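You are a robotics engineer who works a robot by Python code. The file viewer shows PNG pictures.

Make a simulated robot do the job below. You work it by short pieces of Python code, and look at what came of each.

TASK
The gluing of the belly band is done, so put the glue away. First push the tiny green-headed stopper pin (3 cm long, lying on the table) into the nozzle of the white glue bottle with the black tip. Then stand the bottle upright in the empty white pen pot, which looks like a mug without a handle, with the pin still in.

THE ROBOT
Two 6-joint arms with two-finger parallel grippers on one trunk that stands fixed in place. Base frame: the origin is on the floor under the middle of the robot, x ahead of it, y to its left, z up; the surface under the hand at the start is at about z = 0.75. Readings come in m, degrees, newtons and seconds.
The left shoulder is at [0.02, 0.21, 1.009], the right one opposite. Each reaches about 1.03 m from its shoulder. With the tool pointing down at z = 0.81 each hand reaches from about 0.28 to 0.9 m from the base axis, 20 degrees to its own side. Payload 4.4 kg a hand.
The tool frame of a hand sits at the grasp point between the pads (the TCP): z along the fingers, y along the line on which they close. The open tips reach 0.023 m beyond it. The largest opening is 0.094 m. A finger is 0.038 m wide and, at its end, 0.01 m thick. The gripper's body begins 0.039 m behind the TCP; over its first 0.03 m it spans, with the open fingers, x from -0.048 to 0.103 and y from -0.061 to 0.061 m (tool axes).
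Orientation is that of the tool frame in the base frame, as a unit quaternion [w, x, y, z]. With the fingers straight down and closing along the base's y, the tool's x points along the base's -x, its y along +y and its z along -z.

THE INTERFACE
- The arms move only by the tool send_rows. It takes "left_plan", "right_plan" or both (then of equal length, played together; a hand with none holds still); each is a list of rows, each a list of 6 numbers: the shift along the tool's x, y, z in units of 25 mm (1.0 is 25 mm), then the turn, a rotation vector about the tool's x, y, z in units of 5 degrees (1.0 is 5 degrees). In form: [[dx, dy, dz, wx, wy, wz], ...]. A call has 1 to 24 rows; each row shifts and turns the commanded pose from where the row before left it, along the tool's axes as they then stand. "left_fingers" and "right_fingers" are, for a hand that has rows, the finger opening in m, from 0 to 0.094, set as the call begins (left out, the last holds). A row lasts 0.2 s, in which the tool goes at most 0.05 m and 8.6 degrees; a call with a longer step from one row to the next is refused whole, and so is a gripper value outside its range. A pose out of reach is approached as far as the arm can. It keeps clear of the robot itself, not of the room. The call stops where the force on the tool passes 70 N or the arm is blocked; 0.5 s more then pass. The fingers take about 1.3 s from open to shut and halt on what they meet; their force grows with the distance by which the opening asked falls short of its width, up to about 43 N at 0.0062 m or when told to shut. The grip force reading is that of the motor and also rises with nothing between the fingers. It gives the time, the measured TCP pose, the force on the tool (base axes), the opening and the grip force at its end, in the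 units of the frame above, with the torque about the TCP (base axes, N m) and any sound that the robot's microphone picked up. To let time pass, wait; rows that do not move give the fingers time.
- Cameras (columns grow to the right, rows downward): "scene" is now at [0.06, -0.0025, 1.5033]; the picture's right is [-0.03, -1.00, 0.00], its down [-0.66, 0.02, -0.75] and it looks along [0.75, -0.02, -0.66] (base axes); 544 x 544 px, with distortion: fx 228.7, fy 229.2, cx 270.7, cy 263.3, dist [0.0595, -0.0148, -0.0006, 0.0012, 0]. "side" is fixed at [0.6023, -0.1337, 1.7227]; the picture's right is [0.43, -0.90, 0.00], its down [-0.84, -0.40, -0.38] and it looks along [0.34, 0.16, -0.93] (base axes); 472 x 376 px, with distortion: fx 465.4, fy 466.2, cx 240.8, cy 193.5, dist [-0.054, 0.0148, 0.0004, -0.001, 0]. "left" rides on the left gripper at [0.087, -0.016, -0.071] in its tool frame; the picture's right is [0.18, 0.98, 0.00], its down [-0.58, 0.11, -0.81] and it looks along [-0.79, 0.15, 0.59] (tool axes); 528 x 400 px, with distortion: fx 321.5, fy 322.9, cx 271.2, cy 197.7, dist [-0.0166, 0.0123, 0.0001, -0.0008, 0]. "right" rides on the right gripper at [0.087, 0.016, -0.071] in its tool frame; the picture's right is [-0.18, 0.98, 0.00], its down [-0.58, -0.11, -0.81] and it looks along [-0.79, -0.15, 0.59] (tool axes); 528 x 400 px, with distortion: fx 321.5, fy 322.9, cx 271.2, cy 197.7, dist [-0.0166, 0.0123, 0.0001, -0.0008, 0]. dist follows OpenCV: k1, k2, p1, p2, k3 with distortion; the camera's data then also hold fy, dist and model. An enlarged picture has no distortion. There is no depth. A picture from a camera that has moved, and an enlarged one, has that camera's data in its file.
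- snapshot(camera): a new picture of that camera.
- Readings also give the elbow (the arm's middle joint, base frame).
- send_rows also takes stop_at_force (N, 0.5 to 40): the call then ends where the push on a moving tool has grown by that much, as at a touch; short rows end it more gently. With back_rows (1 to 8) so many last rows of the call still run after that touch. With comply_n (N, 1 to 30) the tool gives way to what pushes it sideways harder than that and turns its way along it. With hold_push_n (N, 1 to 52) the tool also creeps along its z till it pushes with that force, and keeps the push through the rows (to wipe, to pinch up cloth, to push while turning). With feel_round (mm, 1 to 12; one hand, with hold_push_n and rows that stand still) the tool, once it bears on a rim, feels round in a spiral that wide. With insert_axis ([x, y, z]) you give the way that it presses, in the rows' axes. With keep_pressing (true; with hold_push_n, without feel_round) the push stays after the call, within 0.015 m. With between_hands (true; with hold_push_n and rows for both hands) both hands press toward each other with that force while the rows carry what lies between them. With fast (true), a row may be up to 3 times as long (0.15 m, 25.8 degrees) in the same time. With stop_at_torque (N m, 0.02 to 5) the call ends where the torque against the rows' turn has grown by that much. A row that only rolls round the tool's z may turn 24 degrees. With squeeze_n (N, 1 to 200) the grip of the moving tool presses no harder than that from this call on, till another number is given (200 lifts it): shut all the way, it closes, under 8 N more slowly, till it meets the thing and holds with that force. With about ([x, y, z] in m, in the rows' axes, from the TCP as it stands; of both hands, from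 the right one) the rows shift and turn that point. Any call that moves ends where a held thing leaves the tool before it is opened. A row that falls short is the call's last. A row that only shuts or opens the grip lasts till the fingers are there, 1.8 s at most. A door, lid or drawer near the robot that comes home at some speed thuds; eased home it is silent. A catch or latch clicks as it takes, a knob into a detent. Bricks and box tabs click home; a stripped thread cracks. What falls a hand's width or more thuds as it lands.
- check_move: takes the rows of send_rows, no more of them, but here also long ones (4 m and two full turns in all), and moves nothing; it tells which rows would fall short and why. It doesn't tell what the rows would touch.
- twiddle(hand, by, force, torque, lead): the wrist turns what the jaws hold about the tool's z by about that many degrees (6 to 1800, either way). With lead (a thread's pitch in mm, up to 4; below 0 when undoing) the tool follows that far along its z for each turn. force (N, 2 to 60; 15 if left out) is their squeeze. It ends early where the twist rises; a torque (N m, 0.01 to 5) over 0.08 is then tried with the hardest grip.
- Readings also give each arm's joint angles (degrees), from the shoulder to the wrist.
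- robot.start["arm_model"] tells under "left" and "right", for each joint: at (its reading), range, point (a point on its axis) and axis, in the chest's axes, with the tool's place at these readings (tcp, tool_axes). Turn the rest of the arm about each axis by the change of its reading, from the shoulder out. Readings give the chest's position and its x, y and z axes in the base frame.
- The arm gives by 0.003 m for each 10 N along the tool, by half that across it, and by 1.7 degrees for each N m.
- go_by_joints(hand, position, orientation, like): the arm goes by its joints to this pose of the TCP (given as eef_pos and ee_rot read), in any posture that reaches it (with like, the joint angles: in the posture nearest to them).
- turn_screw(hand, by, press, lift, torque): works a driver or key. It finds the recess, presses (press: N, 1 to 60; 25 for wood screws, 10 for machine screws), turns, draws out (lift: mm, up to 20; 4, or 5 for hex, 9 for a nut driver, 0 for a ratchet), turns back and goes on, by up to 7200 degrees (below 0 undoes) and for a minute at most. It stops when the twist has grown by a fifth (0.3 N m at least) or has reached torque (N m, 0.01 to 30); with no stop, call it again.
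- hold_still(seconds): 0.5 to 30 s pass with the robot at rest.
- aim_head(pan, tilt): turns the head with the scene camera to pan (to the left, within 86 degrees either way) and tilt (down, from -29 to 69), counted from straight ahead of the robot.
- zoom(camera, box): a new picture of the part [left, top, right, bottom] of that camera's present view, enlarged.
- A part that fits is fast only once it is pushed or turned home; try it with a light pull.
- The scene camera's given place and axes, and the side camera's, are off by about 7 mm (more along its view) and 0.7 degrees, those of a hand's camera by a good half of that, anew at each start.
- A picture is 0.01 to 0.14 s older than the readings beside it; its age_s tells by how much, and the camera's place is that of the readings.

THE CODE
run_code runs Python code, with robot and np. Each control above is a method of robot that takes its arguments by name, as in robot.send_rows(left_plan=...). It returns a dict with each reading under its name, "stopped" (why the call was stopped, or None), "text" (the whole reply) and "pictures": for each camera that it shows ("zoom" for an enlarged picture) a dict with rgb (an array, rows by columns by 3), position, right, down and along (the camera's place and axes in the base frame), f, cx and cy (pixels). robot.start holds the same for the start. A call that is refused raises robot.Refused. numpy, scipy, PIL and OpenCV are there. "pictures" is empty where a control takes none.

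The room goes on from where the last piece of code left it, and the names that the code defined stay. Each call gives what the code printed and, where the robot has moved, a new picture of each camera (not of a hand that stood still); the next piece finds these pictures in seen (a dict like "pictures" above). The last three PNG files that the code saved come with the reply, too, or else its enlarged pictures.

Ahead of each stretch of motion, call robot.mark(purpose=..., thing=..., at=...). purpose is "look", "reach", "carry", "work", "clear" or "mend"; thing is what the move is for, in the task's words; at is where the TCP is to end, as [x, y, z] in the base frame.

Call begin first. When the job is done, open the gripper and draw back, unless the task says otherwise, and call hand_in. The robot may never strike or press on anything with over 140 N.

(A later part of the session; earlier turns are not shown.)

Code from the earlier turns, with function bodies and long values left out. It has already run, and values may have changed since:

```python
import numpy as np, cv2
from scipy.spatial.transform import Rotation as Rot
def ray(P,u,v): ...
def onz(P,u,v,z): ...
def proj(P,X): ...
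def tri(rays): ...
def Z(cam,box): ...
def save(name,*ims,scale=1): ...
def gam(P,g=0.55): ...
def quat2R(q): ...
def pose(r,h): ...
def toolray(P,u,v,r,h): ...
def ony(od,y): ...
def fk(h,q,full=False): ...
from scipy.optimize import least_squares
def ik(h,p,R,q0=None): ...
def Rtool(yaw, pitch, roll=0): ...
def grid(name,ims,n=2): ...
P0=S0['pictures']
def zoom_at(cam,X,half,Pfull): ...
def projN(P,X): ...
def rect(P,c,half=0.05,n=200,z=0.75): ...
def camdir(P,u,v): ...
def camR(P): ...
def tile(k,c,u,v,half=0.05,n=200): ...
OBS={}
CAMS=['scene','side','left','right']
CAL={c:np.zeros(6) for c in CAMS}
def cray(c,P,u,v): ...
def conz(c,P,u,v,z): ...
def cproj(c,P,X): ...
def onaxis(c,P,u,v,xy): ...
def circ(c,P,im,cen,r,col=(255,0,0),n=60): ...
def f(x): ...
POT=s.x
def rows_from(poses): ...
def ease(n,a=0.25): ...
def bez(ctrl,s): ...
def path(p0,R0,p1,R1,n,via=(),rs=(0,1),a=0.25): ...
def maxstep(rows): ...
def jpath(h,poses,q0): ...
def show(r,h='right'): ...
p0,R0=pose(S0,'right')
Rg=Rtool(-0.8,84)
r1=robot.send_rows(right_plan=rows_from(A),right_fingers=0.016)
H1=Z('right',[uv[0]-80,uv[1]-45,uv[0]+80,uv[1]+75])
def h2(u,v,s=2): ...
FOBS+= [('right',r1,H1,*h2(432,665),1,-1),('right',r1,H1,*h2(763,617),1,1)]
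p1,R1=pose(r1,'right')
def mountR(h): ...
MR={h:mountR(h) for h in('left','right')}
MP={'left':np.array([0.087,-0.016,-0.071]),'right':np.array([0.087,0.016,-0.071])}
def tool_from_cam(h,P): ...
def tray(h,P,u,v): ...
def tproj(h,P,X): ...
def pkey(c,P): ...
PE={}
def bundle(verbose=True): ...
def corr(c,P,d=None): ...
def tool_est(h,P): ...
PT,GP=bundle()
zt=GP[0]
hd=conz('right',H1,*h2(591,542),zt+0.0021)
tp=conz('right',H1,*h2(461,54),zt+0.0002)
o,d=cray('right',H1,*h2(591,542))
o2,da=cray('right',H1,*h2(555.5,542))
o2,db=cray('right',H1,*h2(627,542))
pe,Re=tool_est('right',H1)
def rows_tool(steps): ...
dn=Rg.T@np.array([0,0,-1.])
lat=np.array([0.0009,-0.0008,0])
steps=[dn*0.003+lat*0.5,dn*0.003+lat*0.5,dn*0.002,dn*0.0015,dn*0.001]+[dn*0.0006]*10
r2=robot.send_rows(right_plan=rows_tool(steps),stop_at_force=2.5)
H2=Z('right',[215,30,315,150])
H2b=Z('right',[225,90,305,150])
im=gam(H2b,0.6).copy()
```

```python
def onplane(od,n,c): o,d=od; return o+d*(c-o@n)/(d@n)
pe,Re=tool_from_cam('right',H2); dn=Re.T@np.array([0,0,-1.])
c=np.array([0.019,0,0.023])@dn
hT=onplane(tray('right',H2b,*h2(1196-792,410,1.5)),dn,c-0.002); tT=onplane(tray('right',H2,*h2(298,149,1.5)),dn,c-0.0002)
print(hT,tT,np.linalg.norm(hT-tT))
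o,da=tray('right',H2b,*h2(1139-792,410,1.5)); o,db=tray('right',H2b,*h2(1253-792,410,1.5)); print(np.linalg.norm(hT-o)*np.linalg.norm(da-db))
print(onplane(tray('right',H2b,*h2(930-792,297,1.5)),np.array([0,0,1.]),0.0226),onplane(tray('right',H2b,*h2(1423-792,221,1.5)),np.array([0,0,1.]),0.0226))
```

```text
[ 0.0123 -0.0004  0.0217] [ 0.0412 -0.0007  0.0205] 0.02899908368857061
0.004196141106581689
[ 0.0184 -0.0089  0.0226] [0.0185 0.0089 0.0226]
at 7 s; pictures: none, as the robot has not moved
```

```python
mv=Re.T@np.array([0.0025,-0.0004,0.0001])
r3=robot.send_rows(right_plan=rows_tool([mv*0.5,mv*0.5]))
show(r3)
H3=Z('right',[225,90,305,150])
hT=onplane(tray('right',H3,*(lambda m:(np.nonzero(m)[1].mean(),np.nonzero(m)[0].mean()))((H3['rgb'][...,1].astype(int)-H3['rgb'][...,0]>6)&(H3['rgb'][...,1].astype(int)-H3['rgb'][...,2]>4))),dn,c-0.002); print(hT)
if 0.013<hT[0]<0.0162:
    r4=robot.send_rows(right_plan=[[0]*6]*3,right_fingers=0.001); show(r4)
H4=Z('right',[215,30,315,150]); H4b=Z('right',[225,90,305,150])
save('a.png',gam(H3,0.6),gam(H4,0.6),gam(H4b,0.6))
```

```text
None t 7.2 {'eef_pos': [0.8784, -0.2359, 0.7756], 'ee_rot': [0.051, 0.008, 0.999, 0.0], 'force': [-0.4, 0.3, -0.3], 'moment': [0.01, 0.01, 0.0], 'opening': 0.0163, 'grasp_force': 0.1, 'joint angles': [-1.4, 82.0, 0.0, 29.0, -22.3, 65.0, 10.0], 'elbow': [0.4879, -0.2063, 1.0358]}
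[0.0153 0.0006 0.0214]
None t 8.1 {'eef_pos': [0.8783, -0.2359, 0.7756], 'ee_rot': [0.051, 0.008, 0.999, 0.0], 'force': [-0.9, 0.1, -0.9], 'mean force': [0.1, 0.06, 0.04], 'moment': [0.03, 0.01, 0.04], 'opening': 0.0027, 'grasp_force': 43.0, 'joint angles': [-1.4, 82.0, 0.0, 29.0, -22.2, 65.0, 10.0], 'elbow': [0.4879, -0.2063, 1.0358]}
at 8 s; pictures: scene, right, side, a.png
```

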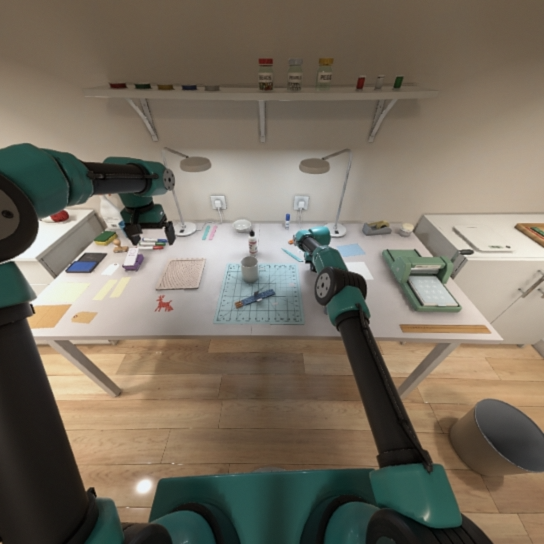

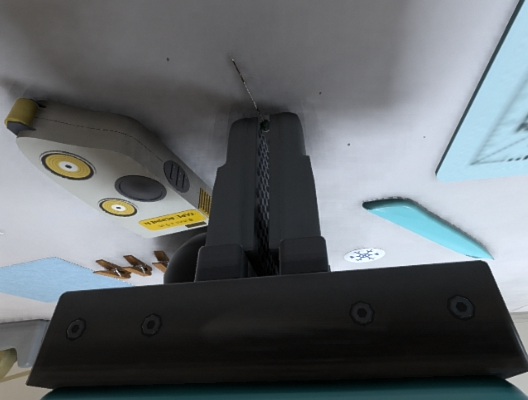

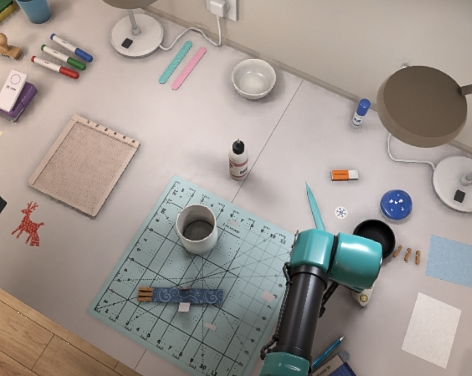

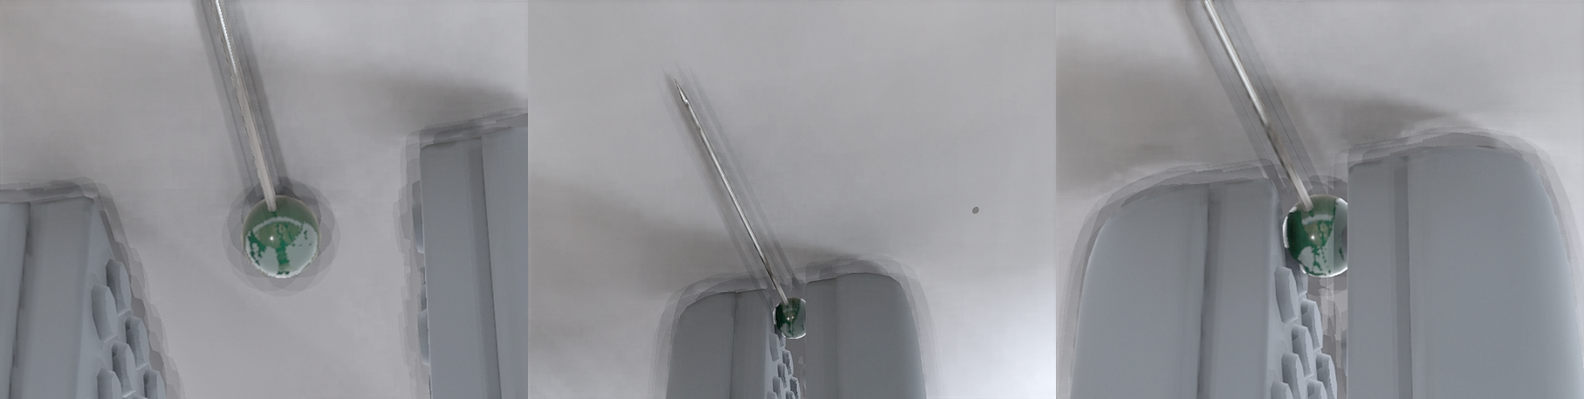

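```python
hT=onplane(tray('right',H4b,1322-1056,235),dn,c-0.002); tT=onplane(tray('right',H4,676-528,79),dn,c-0.0002)
print(hT,tT,np.linalg.norm(hT-tT),(tT-hT)/np.linalg.norm(hT-tT))
p4,R4=pose(r4,'right'); R4=Rg.copy()
robot.mark(purpose='carry',thing='green-headed stopper pin',at=[0.985,0.045,0.97])
L=path(p4,R4,p4+[-0.008,0.002,0.045],R4,6,via=[p4+[0,0,0.02]],a=0.4)
r5=robot.send_rows(right_plan=rows_from(L)); show(r5)
H5=Z('right',[215,30,315,150]); H5b=Z('right',[225,90,305,150])
save('a.png',gam(H4,0.6),gam(H5,0.6),gam(H5b,0.6))
```

```text
[ 0.0152 -0.      0.0214] [ 0.044  -0.0045  0.0202] 0.02911732021081187 [ 0.9875 -0.1526 -0.0388]
None t 9.7 {'eef_pos': [0.8715, -0.234, 0.8215], 'ee_rot': [0.051, 0.007, 0.999, 0.0], 'force': [-0.2, 0.1, 0.0], 'moment': [-0.02, 0.01, 0.0], 'opening': 0.0027, 'grasp_force': 43.0, 'joint angles': [-2.7, 75.3, 0.0, 37.8, -22.7, 63.5, 12.1], 'elbow': [0.4803, -0.2153, 1.0919]}
at 10 s; pictures: scene, right, side, a.png
```

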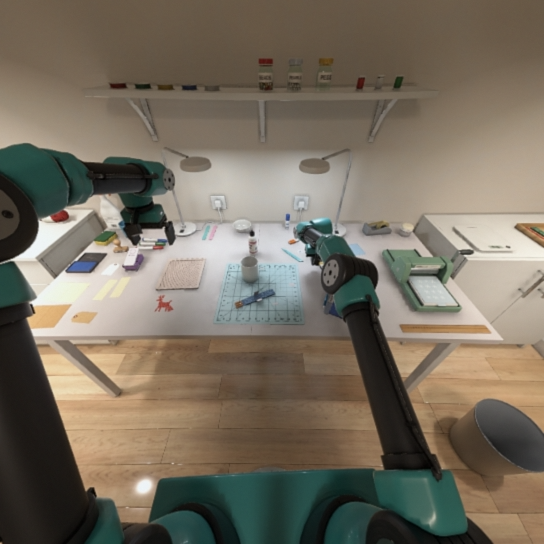

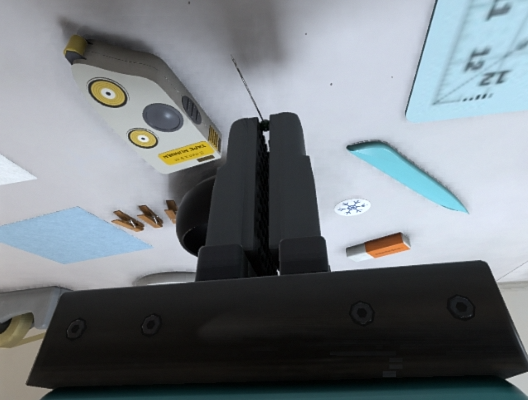

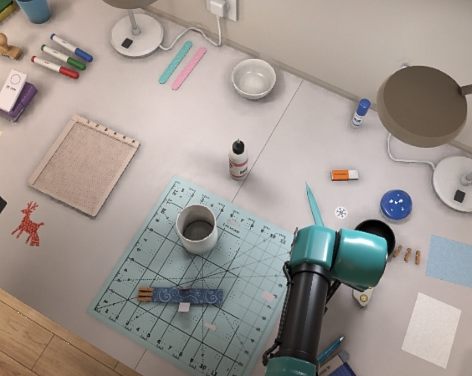

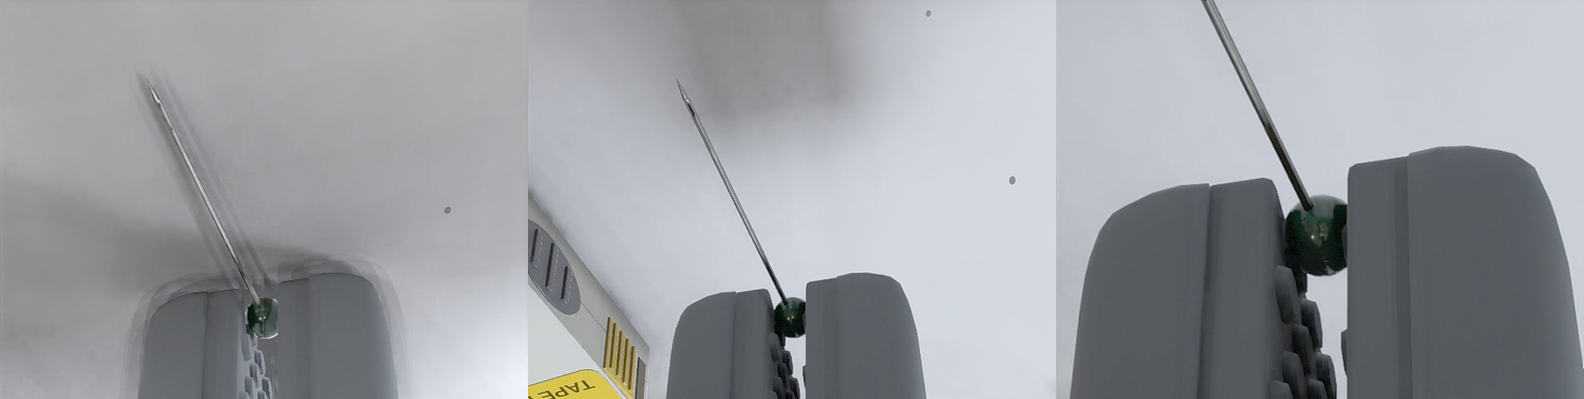

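```python
tT=onplane(tray('right',H5,677.5-528,78),dn,c-0.0002); pd=(tT-hT)/np.linalg.norm(tT-hT); print(tT,pd)
def align(R,d,w=np.array([0,0,-1.])):
    a=R@d; ax=np.cross(a,w); return Rot.from_rotvec(ax/np.linalg.norm(ax)*np.arccos(a@w)).as_matrix()@R
NOZ=np.array([1.002,0.0555,0.9165])
Ri=align(Rtool(34,0),pd); pi_=NOZ+[0,0,0.012]-Ri@tT
print(Ri,pi_)
p5,R5=pose(r5,'right'); R5=Rg.copy()
qa,_=ik('right',p5,R5,r5['right_joint angles']); qb,e=ik('right',pi_,Ri,[-11,82,0,42,-44,-30,19]); print(qa,qb,e)
def body_pts():
    P=[]
    for x in (-0.019,0.019):
        for y in (-0.012,0.012): P.append([x,y,0.023])
    for x in (-0.048,0.048):
        for y in (-0.061,0.061):
            for z in(-0.039,-0.11): P.append([x,y,z])
    for x,z in ((0.075,-0.052),(0.103,-0.052),(0.122,-0.075),(0.10,-0.105),(0.07,-0.105)):
        for y in (-0.01,0.036): P.append([x,y,z])
    return np.array(P)
BP=body_pts()
def clear(p,R):
    W=p+BP@R.T; r=np.linalg.norm(W[:,:2]-POT[:2],axis=1)-0.04; h=W[:,2]-0.85
    return W[:,2].min()-0.75, np.where((r>0)&(h>0),np.hypot(r,h),np.maximum(r,h)).min()
qm=(qa+qb)/2+np.array([0,-22,0,26,0,0,0])
S=ease(22,0.3); Bp=[fk('right',bez([qa,qm,qb],s)) for s in S]
for s,(p,R) in zip(S,Bp): print(np.round(bez([qa,qm,qb],s)),p,np.round(clear(p,R),3),np.round(p+R@tT-NOZ,3))
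rows=rows_from(Bp); print(maxstep(rows))
print(robot.check_move(right_plan=rows+rows_tool([Ri.T@np.array([0,0,-0.04])]))['text'], clear(pi_-[0,0,0.04],Ri))
```

```text
[ 0.0441 -0.0043  0.0202] [ 0.9883 -0.1471 -0.039 ]
[[-0.0499 -0.5555  0.83  ]
 [ 0.1438  0.8184  0.5564]
 [-0.9883  0.1471  0.039 ]] [0.985  0.0414 0.9719]
[ -2.6231  75.2968   0.      37.5768 -22.7755  63.5983  11.9656] [-12.5119  80.5295   0.      42.7954 -42.1025 -30.8203  26.2548] 2.1045453227013418e-11
[ -3.  75.   0.  38. -23.  64.  12.] [ 0.8715 -0.234   0.8215] [0.047 0.197] [-0.172 -0.293 -0.12 ]
[ -3.  75.   0.  38. -23.  63.  12.] [ 0.8728 -0.2335  0.8234] [0.048 0.196] [-0.171 -0.293 -0.118]
[ -3.  74.   0.  39. -23.  61.  12.] [ 0.8765 -0.2318  0.829 ] [0.054 0.195] [-0.166 -0.291 -0.114]
[ -3.  73.   0.  41. -24.  58.  13.] [ 0.8824 -0.2288  0.8378] [0.062 0.193] [-0.159 -0.288 -0.107]
[ -4.  72.   0.  43. -25.  54.  13.] [ 0.89   -0.2242  0.8489] [0.072 0.19 ] [-0.15  -0.284 -0.098]
[ -4.  70.   0.  45. -26.  49.  14.] [ 0.8989 -0.2176  0.8617] [0.084 0.186] [-0.138 -0.278 -0.088]
[ -5.  69.   0.  47. -27.  44.  15.] [ 0.9086 -0.2089  0.875 ] [0.096 0.181] [-0.126 -0.269 -0.078]
[ -5.  68.   0.  49. -28.  38.  16.] [ 0.9185 -0.1985  0.8882] [0.109 0.175] [-0.112 -0.259 -0.067]
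[ -6.  67.   0.  51. -29.  33.  17.] [ 0.9282 -0.1866  0.9006] [0.12  0.169] [-0.099 -0.247 -0.057]
[ -6.  67.   0.  52. -30.  27.  17.] [ 0.9377 -0.1732  0.9123] [0.132 0.163] [-0.086 -0.233 -0.047]
[ -7.  67.   0.  53. -31.  22.  18.] [ 0.9469 -0.1584  0.9233] [0.14  0.156] [-0.073 -0.217 -0.038]
[ -8.  67.   0.  53. -32.  16.  19.] [ 0.9556 -0.1421  0.9336] [0.141 0.149] [-0.06  -0.2   -0.029]
[ -8.  67.   0.  53. -34.  11.  20.] [ 0.9638 -0.1246  0.943 ] [0.14  0.139] [-0.048 -0.182 -0.021]
[ -9.  68.   0.  53. -35.   5.  21.] [ 0.9712 -0.1057  0.9514] [0.136 0.126] [-0.037 -0.162 -0.013]
[ -9.  69.   0.  53. -36.  -0.  22.] [ 0.9777 -0.0858  0.9587] [0.133 0.11 ] [-0.026 -0.14  -0.006]
[-10.  71.   0.  52. -37.  -6.  22.] [ 0.983  -0.0647  0.9648] [0.128 0.093] [-0.017 -0.117 -0.   ]
[-10.  72.   0.  50. -38. -11.  23.] [ 0.9869 -0.0428  0.9695] [0.123 0.076] [-0.01  -0.093  0.005]
[-11.  74.   0.  49. -39. -16.  24.] [ 0.9891 -0.0209  0.9725] [0.117 0.06 ] [-0.004 -0.069  0.009]
[-11.  76.   0.  47. -40. -21.  25.] [ 0.9895 -0.0005  0.9738] [0.111 0.048] [-0.001 -0.047  0.011]
[-12.  78.   0.  45. -41. -25.  25.] [0.9886 0.017  0.9738] [0.106 0.039] [ 0.001 -0.027  0.012]
[-12.  79.   0.  44. -42. -28.  26.] [0.987  0.0303 0.973 ] [0.101 0.034] [ 0.001 -0.012  0.012]
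[-12.  80.   0.  43. -42. -30.  26.] [0.9856 0.0386 0.9722] [0.098 0.032] [ 0.    -0.003  0.012]
[-13.  81.   0.  43. -42. -31.  26.] [0.985  0.0414 0.9719] [0.097 0.03 ] [0.    0.    0.012]
(np.float64(0.02275983988096369), np.float64(5.567588522275852))
every row is in reach (np.float64(0.05690567923279044), np.float64(0.018389316234110484))
at 10 s; pictures: scene, side
```

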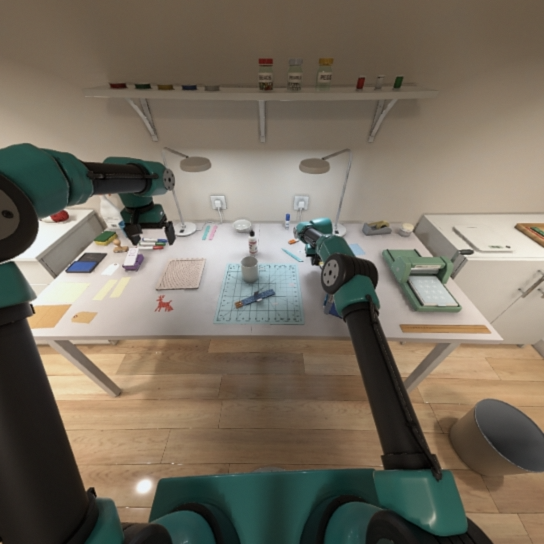

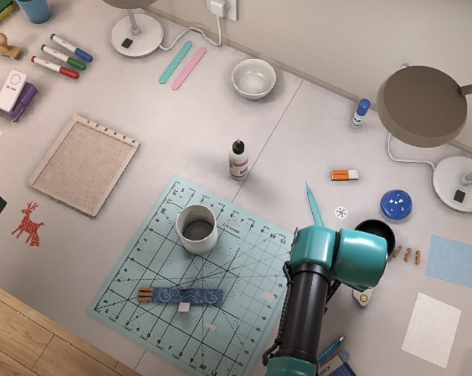

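```python
robot.mark(purpose='carry',thing='green-headed stopper pin',at=[float(x) for x in pi_])
r6=robot.send_rows(right_plan=rows,left_plan=[[0]*6]*len(rows),left_fingers=0.05); show(r6); print(pi_)
PR=robot.snapshot(camera='right')['pictures']['right']; PL=robot.snapshot(camera='left')['pictures']['left']
def zbox(cam,Pfull,X,half):
    uv=cproj(cam,Pfull,X); H,W=Pfull['rgb'].shape[:2]; hx=half; hy=half*H/W
    u=np.clip(uv[0],hx,W-hx); v=np.clip(uv[1],hy,H-hy)
    return Z(cam,[u-hx,v-hy,u+hx,v+hy])
IR=Z('right',[150,0,330,136]); IL=zbox('left',PL,NOZ+[0,0,0.012],36)
save('a.png',gam(IR,0.8),gam(IL,0.8),scale=1.5)
print(tool_from_cam('right',PR))
```

```text
None t 14.6 {'eef_pos': [0.9832, 0.0412, 0.9711], 'ee_rot': [0.673, -0.15, 0.677, 0.26], 'force': [-0.2, 0.0, 0.2], 'moment': [-0.01, 0.0, -0.01], 'opening': 0.0023, 'grasp_force': 42.7, 'joint angles': [-12.6, 80.2, 0.0, 43.5, -41.2, -31.1, 25.4], 'elbow': [0.4765, -0.127, 1.0792]}
[0.985  0.0414 0.9719]
(array([0.9835, 0.0418, 0.9713]), array([[-0.0499, -0.5531,  0.8316],
       [ 0.1467,  0.8196,  0.5539],
       [-0.9879,  0.1497,  0.0403]]))
at 15 s; pictures: scene, right, left, side, a.png
```

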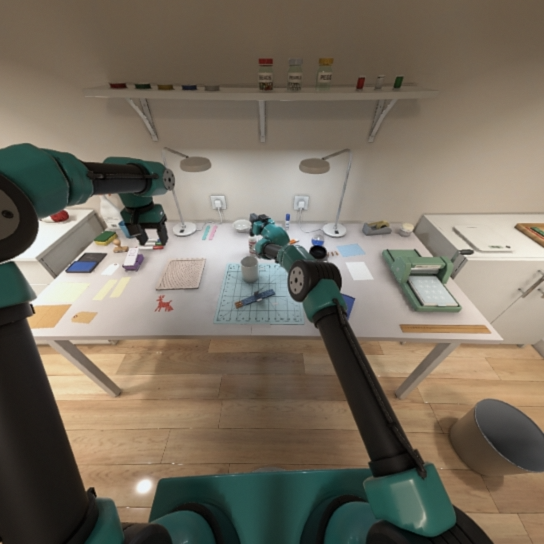

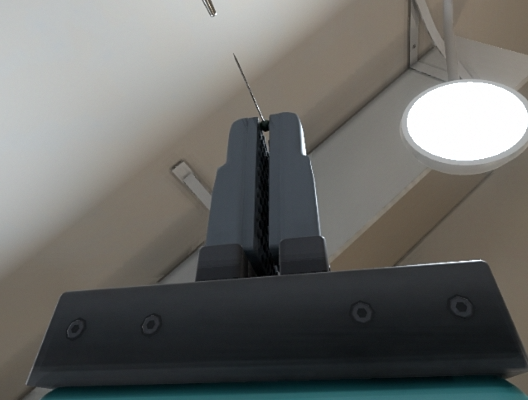

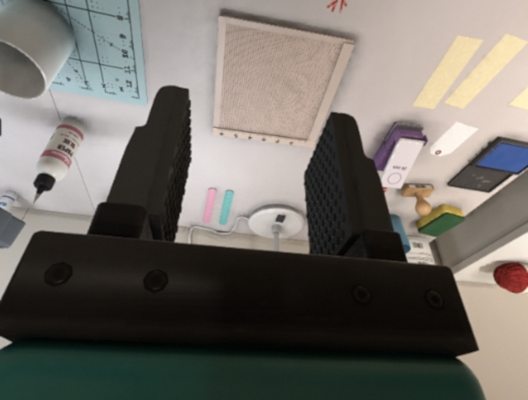

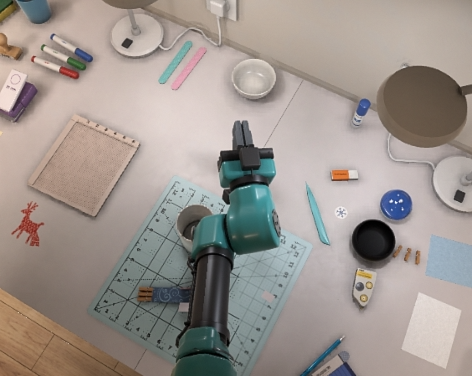

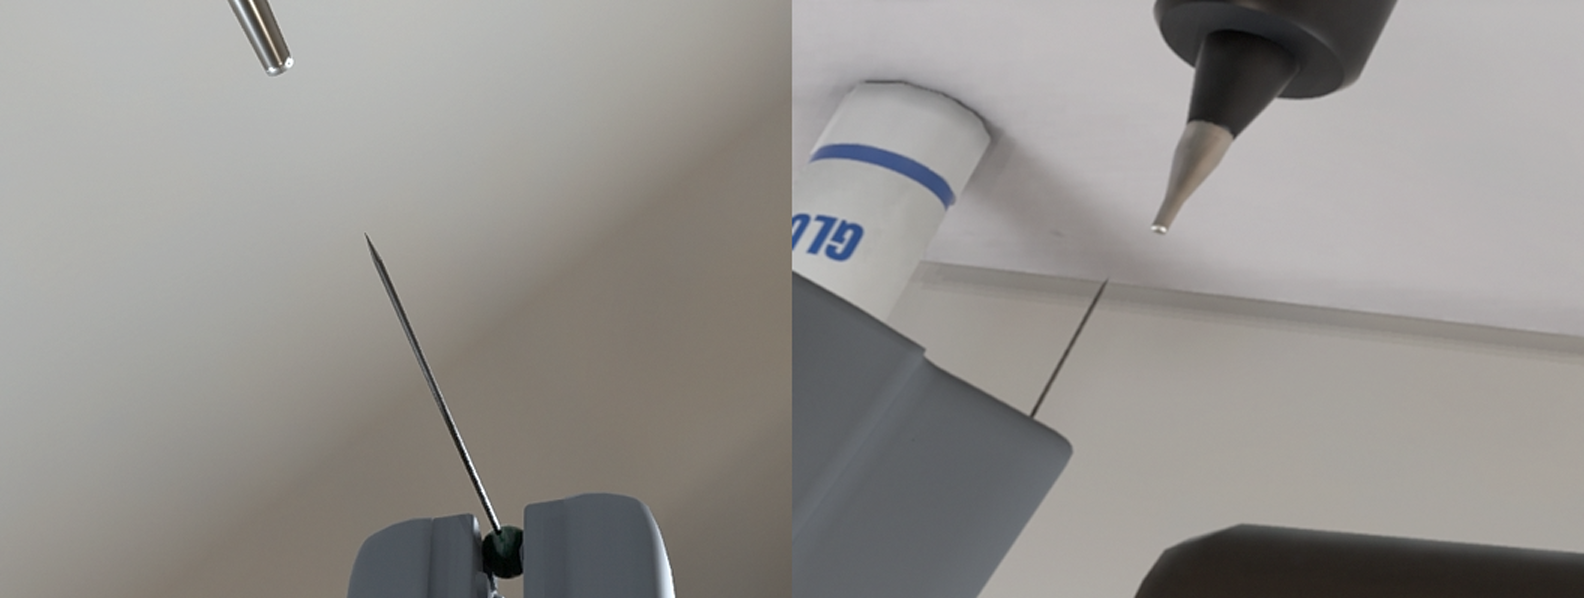

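```python
JR=Z('right',[178,0,268,68]); JL=Z('left',[8,190,52,223])
K5=Z('right',[215,30,315,150])
save('a.png',gam(JR,0.8),gam(JL,0.8),scale=2)
save('b.png',gam(H5,0.7),gam(K5,0.7),scale=1.5)
print(JR['f'],JL['f'])
```

```text
1878.5 3834.5
at 15 s; pictures: b.png
```

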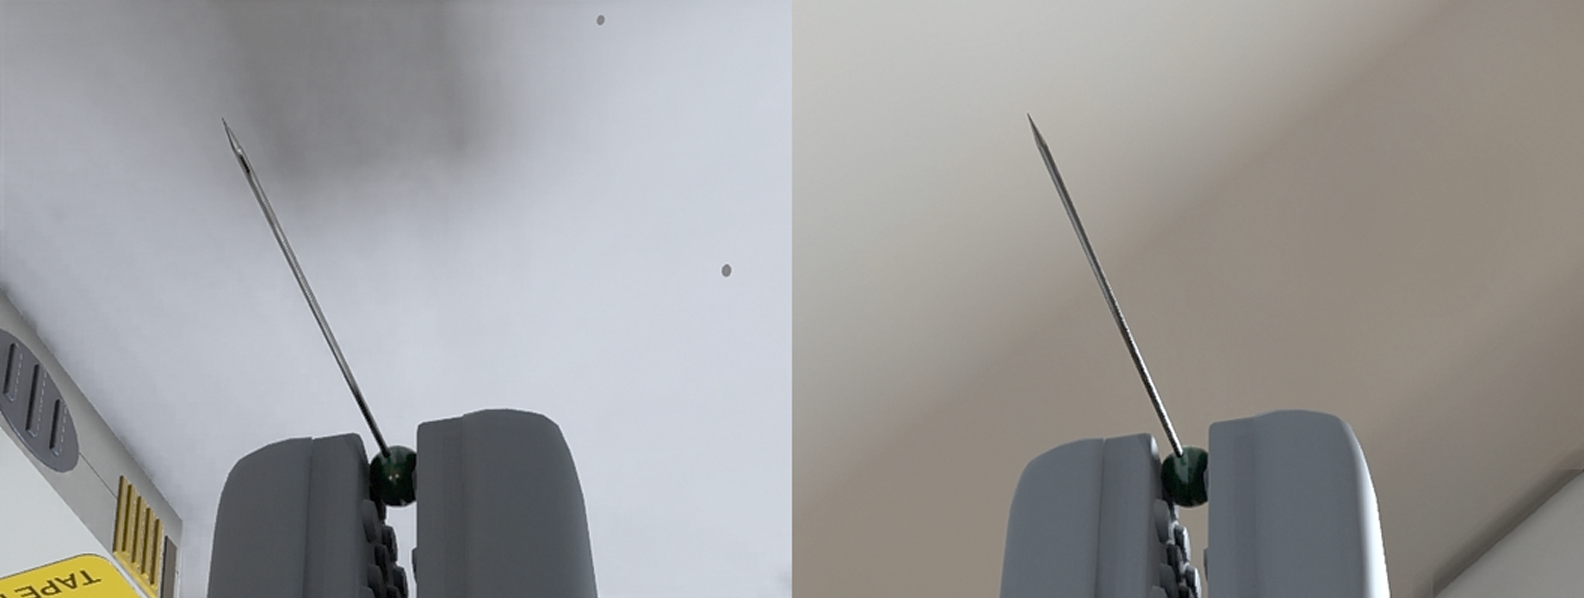

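```python
save('a.png',gam(JR,0.8),scale=2); save('b.png',gam(JL,0.8),scale=2)
```

```text
at 15 s; pictures: a.png, b.png
```

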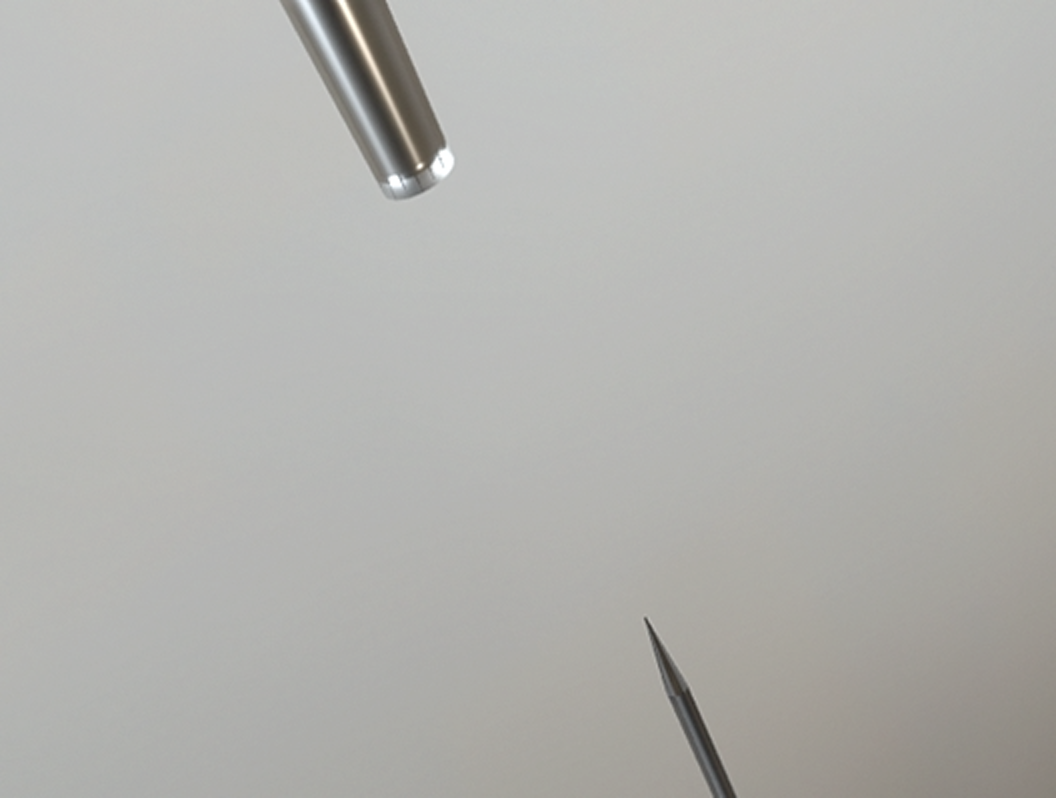

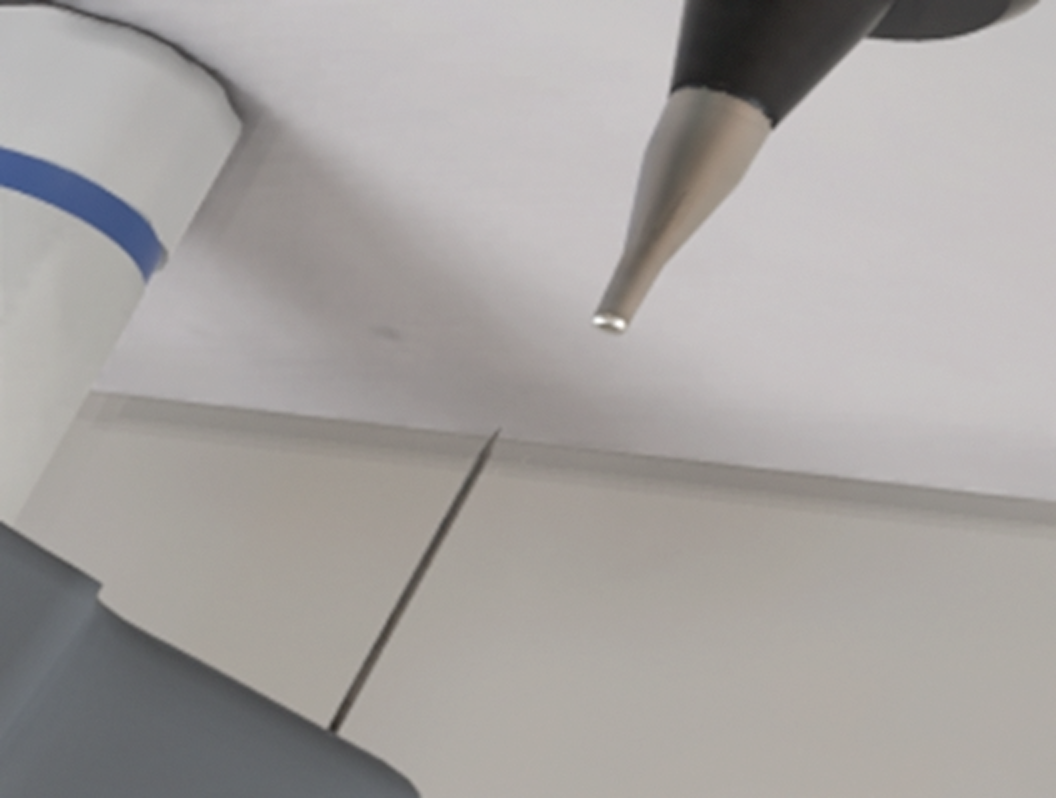

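```python
def pin_dir(rA,rB,lA,lB):
    n1=np.cross(rA[1],rB[1]); n2=np.cross(lA[1],lB[1]); d=np.cross(n1,n2); d/=np.linalg.norm(d)
    return d*(-np.sign(d[2]))
rN=cray('right',JR,*h2(418,174)); lN=cray('left',JL,*h2(609,326))
rT=cray('right',JR,*h2(645.5,617)); lT=cray('left',JL,*h2(498,428))
N,eN=tri([rN,lN]); T,eT=tri([rT,lT]); print(N,eN,T,eT,(N-T)*1000)
d=pin_dir(rT,cray('right',K5,*h2(395,477,1.5)),lT,cray('left',JL,*h2(333,731))); print('pin dir',d,np.degrees(d[:2]))
pe,Re=tool_from_cam('right',JR); print('tip in tool',Re.T@(T-pe),Re.T@d)
# bottle axis in left view
o,dd=cray('left',JL,*h2(724,106)); print(onaxis('left',JL,*h2(724,106),N[:2]))
print('nozzle dia',np.linalg.norm(N-rN[0])*np.linalg.norm(cray('right',JR,*h2(381,188))[1]-cray('right',JR,*h2(454,156))[1]))
print('pin dia',np.linalg.norm(T-rN[0])*np.linalg.norm(cray('right',JR,*h2(669,697))[1]-cray('right',JR,*h2(690,688))[1]))
```

```text
[1.0014 0.0562 0.9176] [np.float64(0.0005617720331918213), np.float64(0.0005617720331918114)] [0.9981 0.0554 0.9273] [np.float64(0.0007196527451936495), np.float64(0.0007196527451937556)] [ 3.3102  0.7821 -9.727 ]
pin dir [-0.0273  0.0253 -0.9993] [-1.5628  1.4512]
tip in tool [ 0.0447 -0.0035  0.0178] [ 0.9923 -0.1137 -0.0489]
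(np.float64(0.9015018544488181), np.float64(-0.00042190128437548326))
nozzle dia 0.001770604660871695
pin dia 0.0005454136884384017
at 15 s; pictures: none, as the robot has not moved
```

```python
tipT=Re.T@(T-pe); dT=Re.T@d
R2=align(Re,dT); p2=N+[0,0,0.003]-R2@tipT
rows=rows_from(path(pe,Re,p2,R2,4,a=0.4))
robot.mark(purpose='carry',thing='green-headed stopper pin',at=[float(x) for x in p2])
r7=robot.send_rows(right_plan=rows); show(r7); print(p2)
def look():
    a=Z('right',[200,22,266,72]); b=Z('left',[16,192,46,215]); k=Z('right',[215,30,315,150])
    save('a.png',gam(a,0.8),scale=2); save('b.png',gam(b,0.8),scale=2); return a,b,k
JR,JL,K=look(); print(tool_from_cam('right',JR)[0])
```

```text
None t 15.6 {'eef_pos': [0.9861, 0.0425, 0.9644], 'ee_rot': [0.678, -0.163, 0.672, 0.25], 'force': [-0.3, 0.1, 0.1], 'moment': [0.04, -0.01, 0.0], 'opening': 0.0023, 'grasp_force': 42.9, 'joint angles': [-12.4, 81.7, 0.0, 41.3, -42.2, -31.0, 24.7], 'elbow': [0.4794, -0.125, 1.0672]}
[0.9856 0.0437 0.9645]
[0.9863 0.0427 0.9653]
at 16 s; pictures: scene, right, side, a.png, b.png
```

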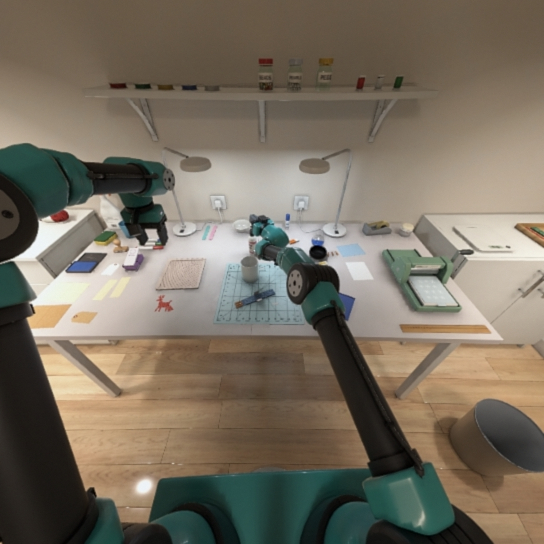

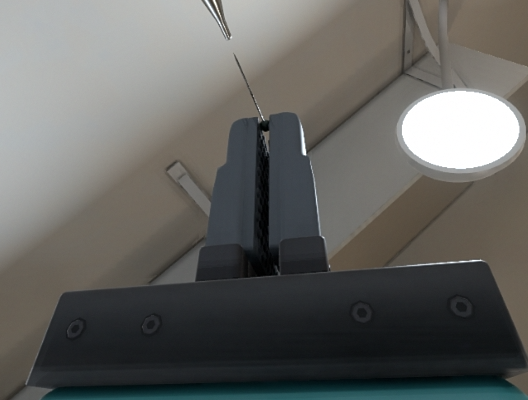

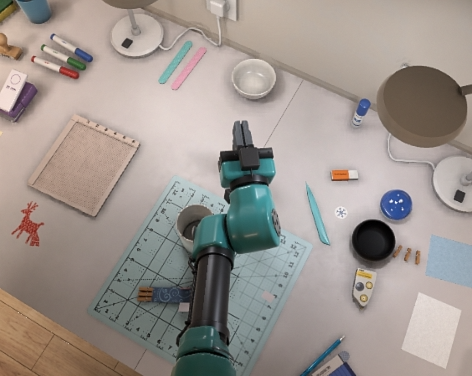

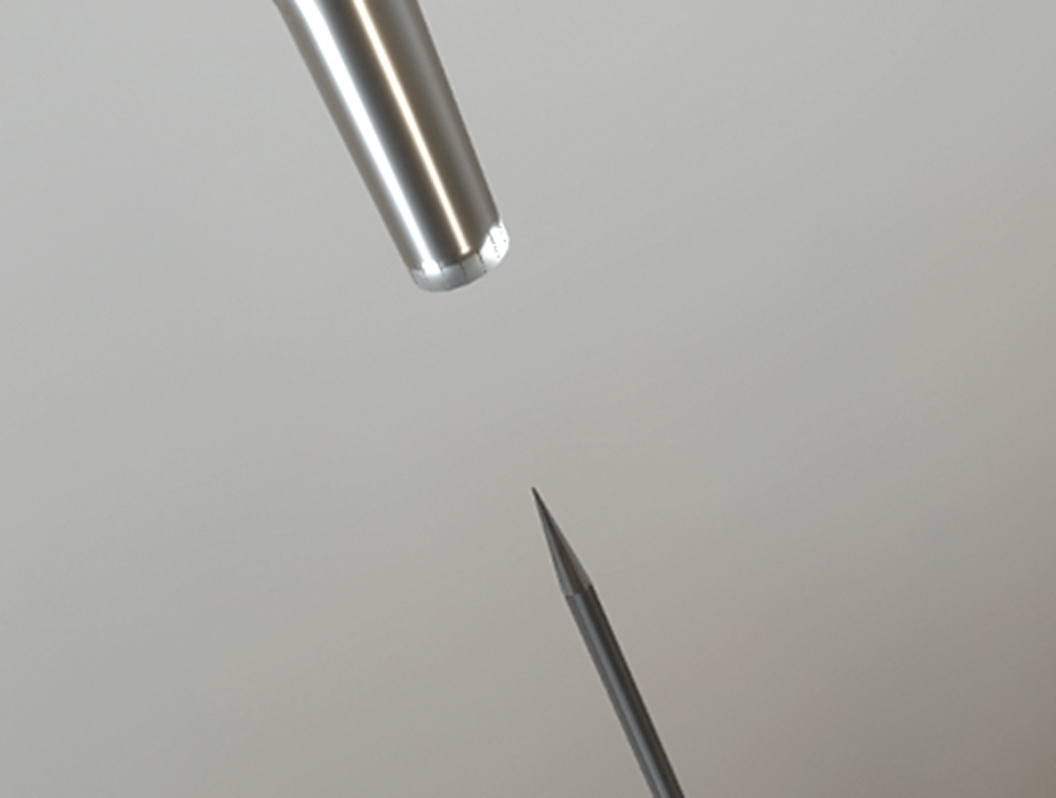

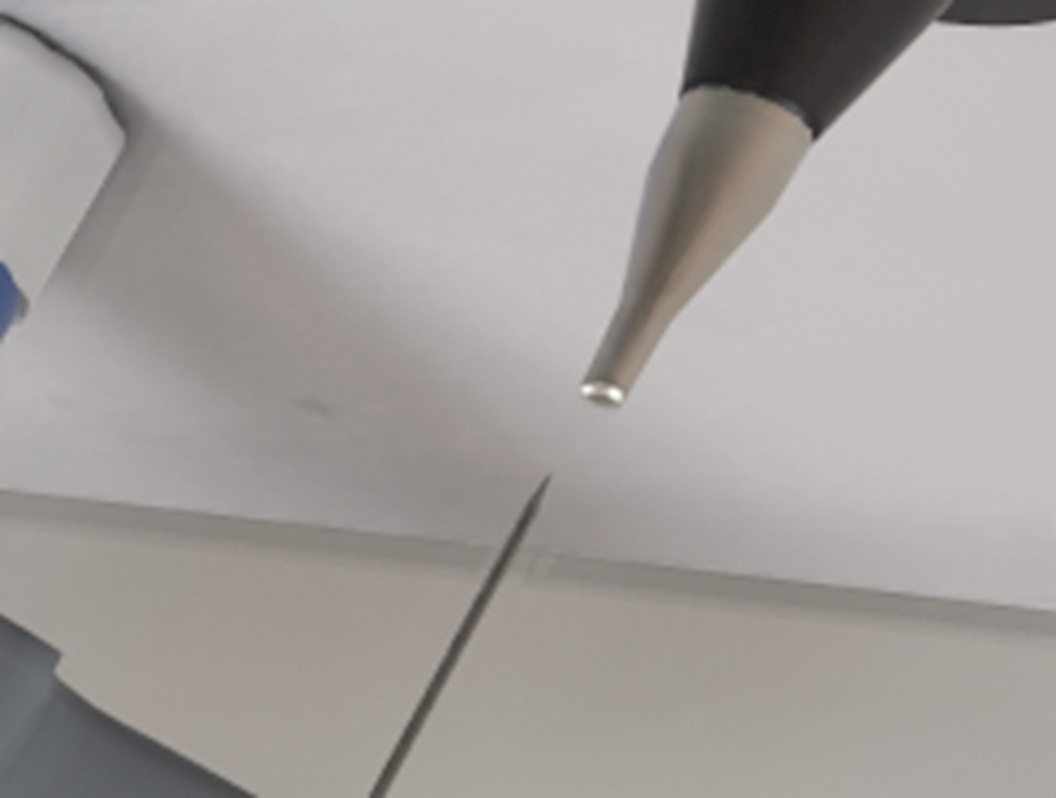

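```python
def offs(JR,JL,rn,rt,ln,lt):
    rN=cray('right',JR,*h2(*rn)); lN=cray('left',JL,*h2(*ln)); rT=cray('right',JR,*h2(*rt)); lT=cray('left',JL,*h2(*lt))
    N,eN=tri([rN,lN]); T,eT=tri([rT,lT])
    A=[];b=[]
    for (o,dn_),(o2,dt) in((rN,rT),(lN,lT)):
        n=np.cross(dn_,[0,0,1.]); n/=np.linalg.norm(n); A.append(n[:2]); b.append(-(dt@n)*np.linalg.norm(T-o))
    print('N',N,'res',eN[0]*1000,eT[0]*1000,'N-T mm',(N-T)*1000,'lateral only',np.array(b)*1000,np.linalg.solve(A,b)*1000)
    return N,T,rT,lT
N,T,rT,lT=offs(JR,JL,(462,260),(533,487),(602,396),(551,473))
d=pin_dir(rT,cray('right',K,*h2(395,477,1.5)),lT,cray('left',JL,*h2(376,798))); print('pin dir',np.degrees(d[:2]))
print(camdir(JR,*h2(533,487))*321.5, camdir(K5,*h2(236,114,1.5))*321.5)
```

```text
N [1.0019 0.0559 0.9173] res 0.4991947167176222 0.6010015061386685 N-T mm [-0.2407  0.4668 -4.2233] lateral only [-0.4445 -0.3581] [-0.052   0.4502]
pin dir [0.0934 0.3635]
[ -37.9927 -145.0419] [ -38.2709 -144.8456]
at 16 s; pictures: none, as the robot has not moved
```

```python
def nudge(dw,n=2,**kw):
    Rr=tool_from_cam('right',JR)[1]; v=Rr.T@np.array(dw)*0.001
    return robot.send_rows(right_plan=rows_tool([v/n]*n),**kw)
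robot.mark(purpose='work',thing='stopper pin into the nozzle of the glue bottle',at=[0.986,0.043,0.935])
r8=nudge([-0.12,0.45,-3.0],3); show(r8)
JR,JL,K=look(); print(tool_from_cam('right',JR)[0])
```

```text
None t 16.5 {'eef_pos': [0.9856, 0.043, 0.9613], 'ee_rot': [0.678, -0.163, 0.671, 0.251], 'force': [-0.4, -0.5, 0.6], 'moment': [-0.05, 0.0, -0.02], 'opening': 0.0023, 'grasp_force': 43.5, 'joint angles': [-12.4, 82.1, 0.0, 41.0, -42.2, -31.1, 24.6], 'elbow': [0.4801, -0.1241, 1.0649]}
[0.9858 0.043  0.961 ]
at 16 s; pictures: scene, right, side, a.png, b.png
```

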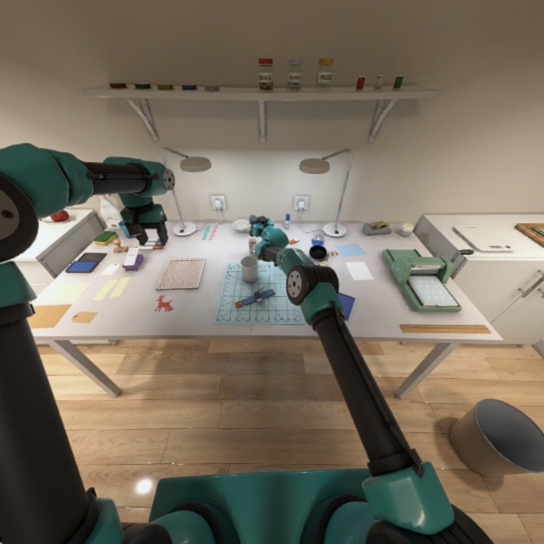

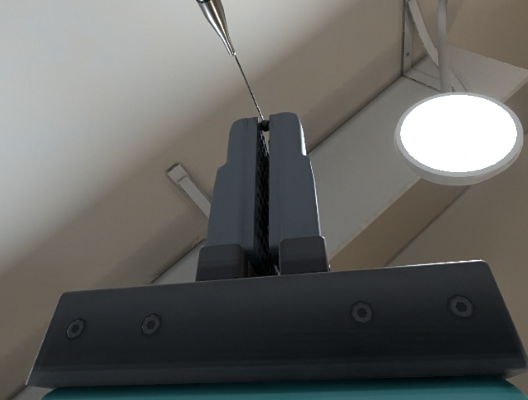

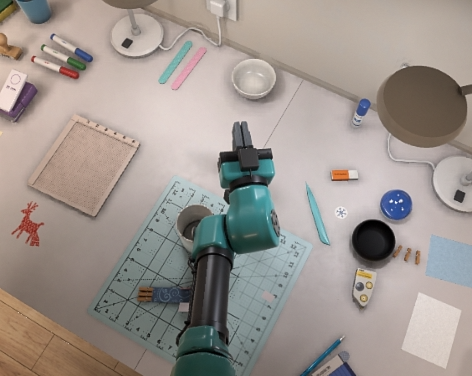

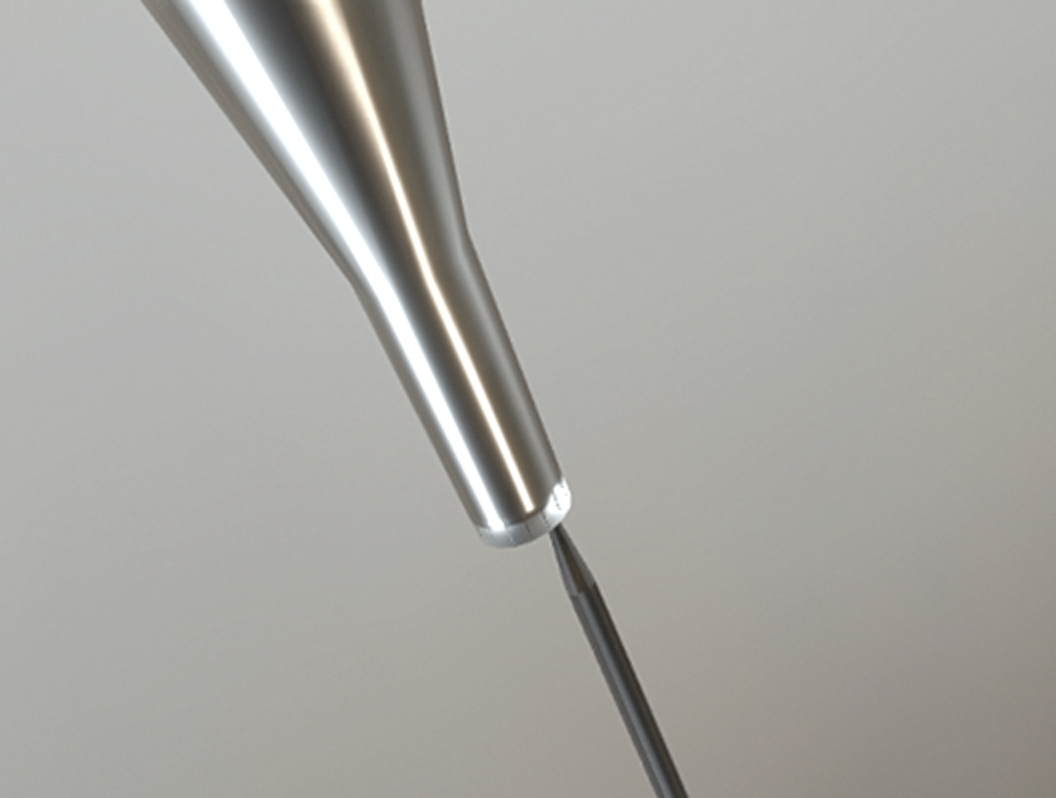

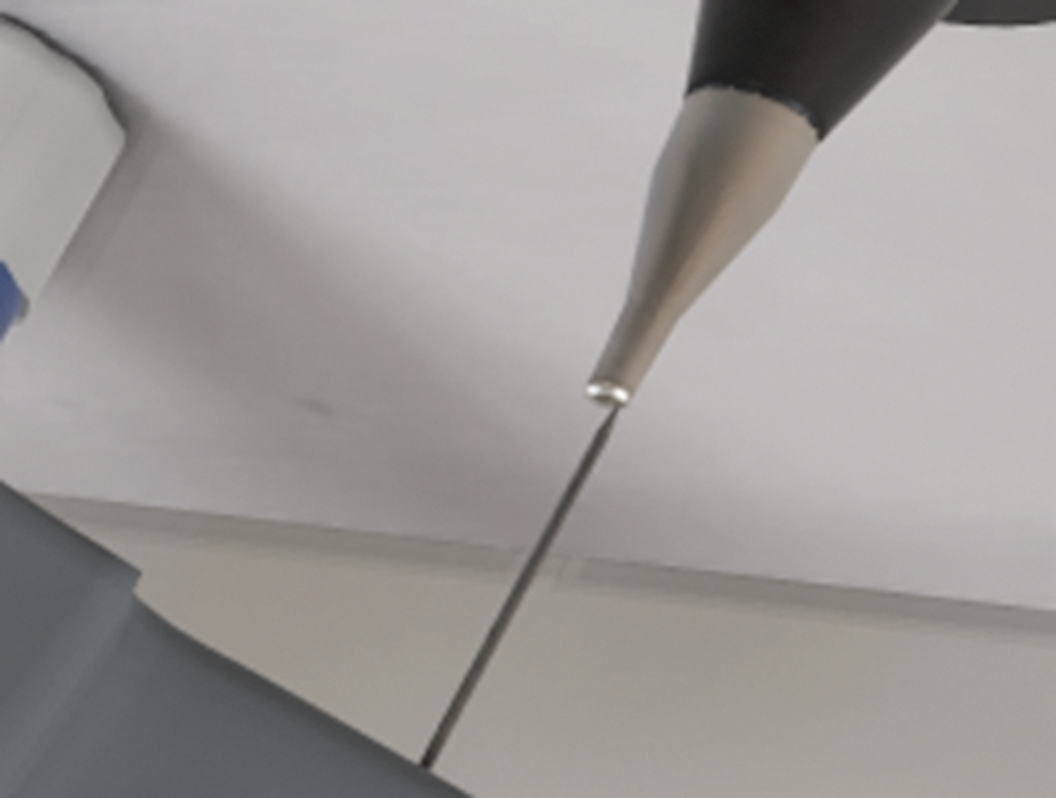

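```python
N,T,rT,lT=offs(JR,JL,(524,516),(536,487),(608,397),(622,399))
JL2=Z('left',[28,200,38,207.5]); save('a.png',gam(JL2,0.8),scale=2)
JR2=Z('right',[224,46,244,61]); save('b.png',gam(JR2,0.8),scale=2)
print(JL2['f'],JR2['f'])
```

```text
N [1.0021 0.0558 0.9175] res 0.21592899017585 0.24777872944227355 N-T mm [-0.2622 -0.478   0.1427] lateral only [0.4007 0.5225] [-0.2081 -0.4849]
4984.9 4984.9
at 16 s; pictures: a.png, b.png
```

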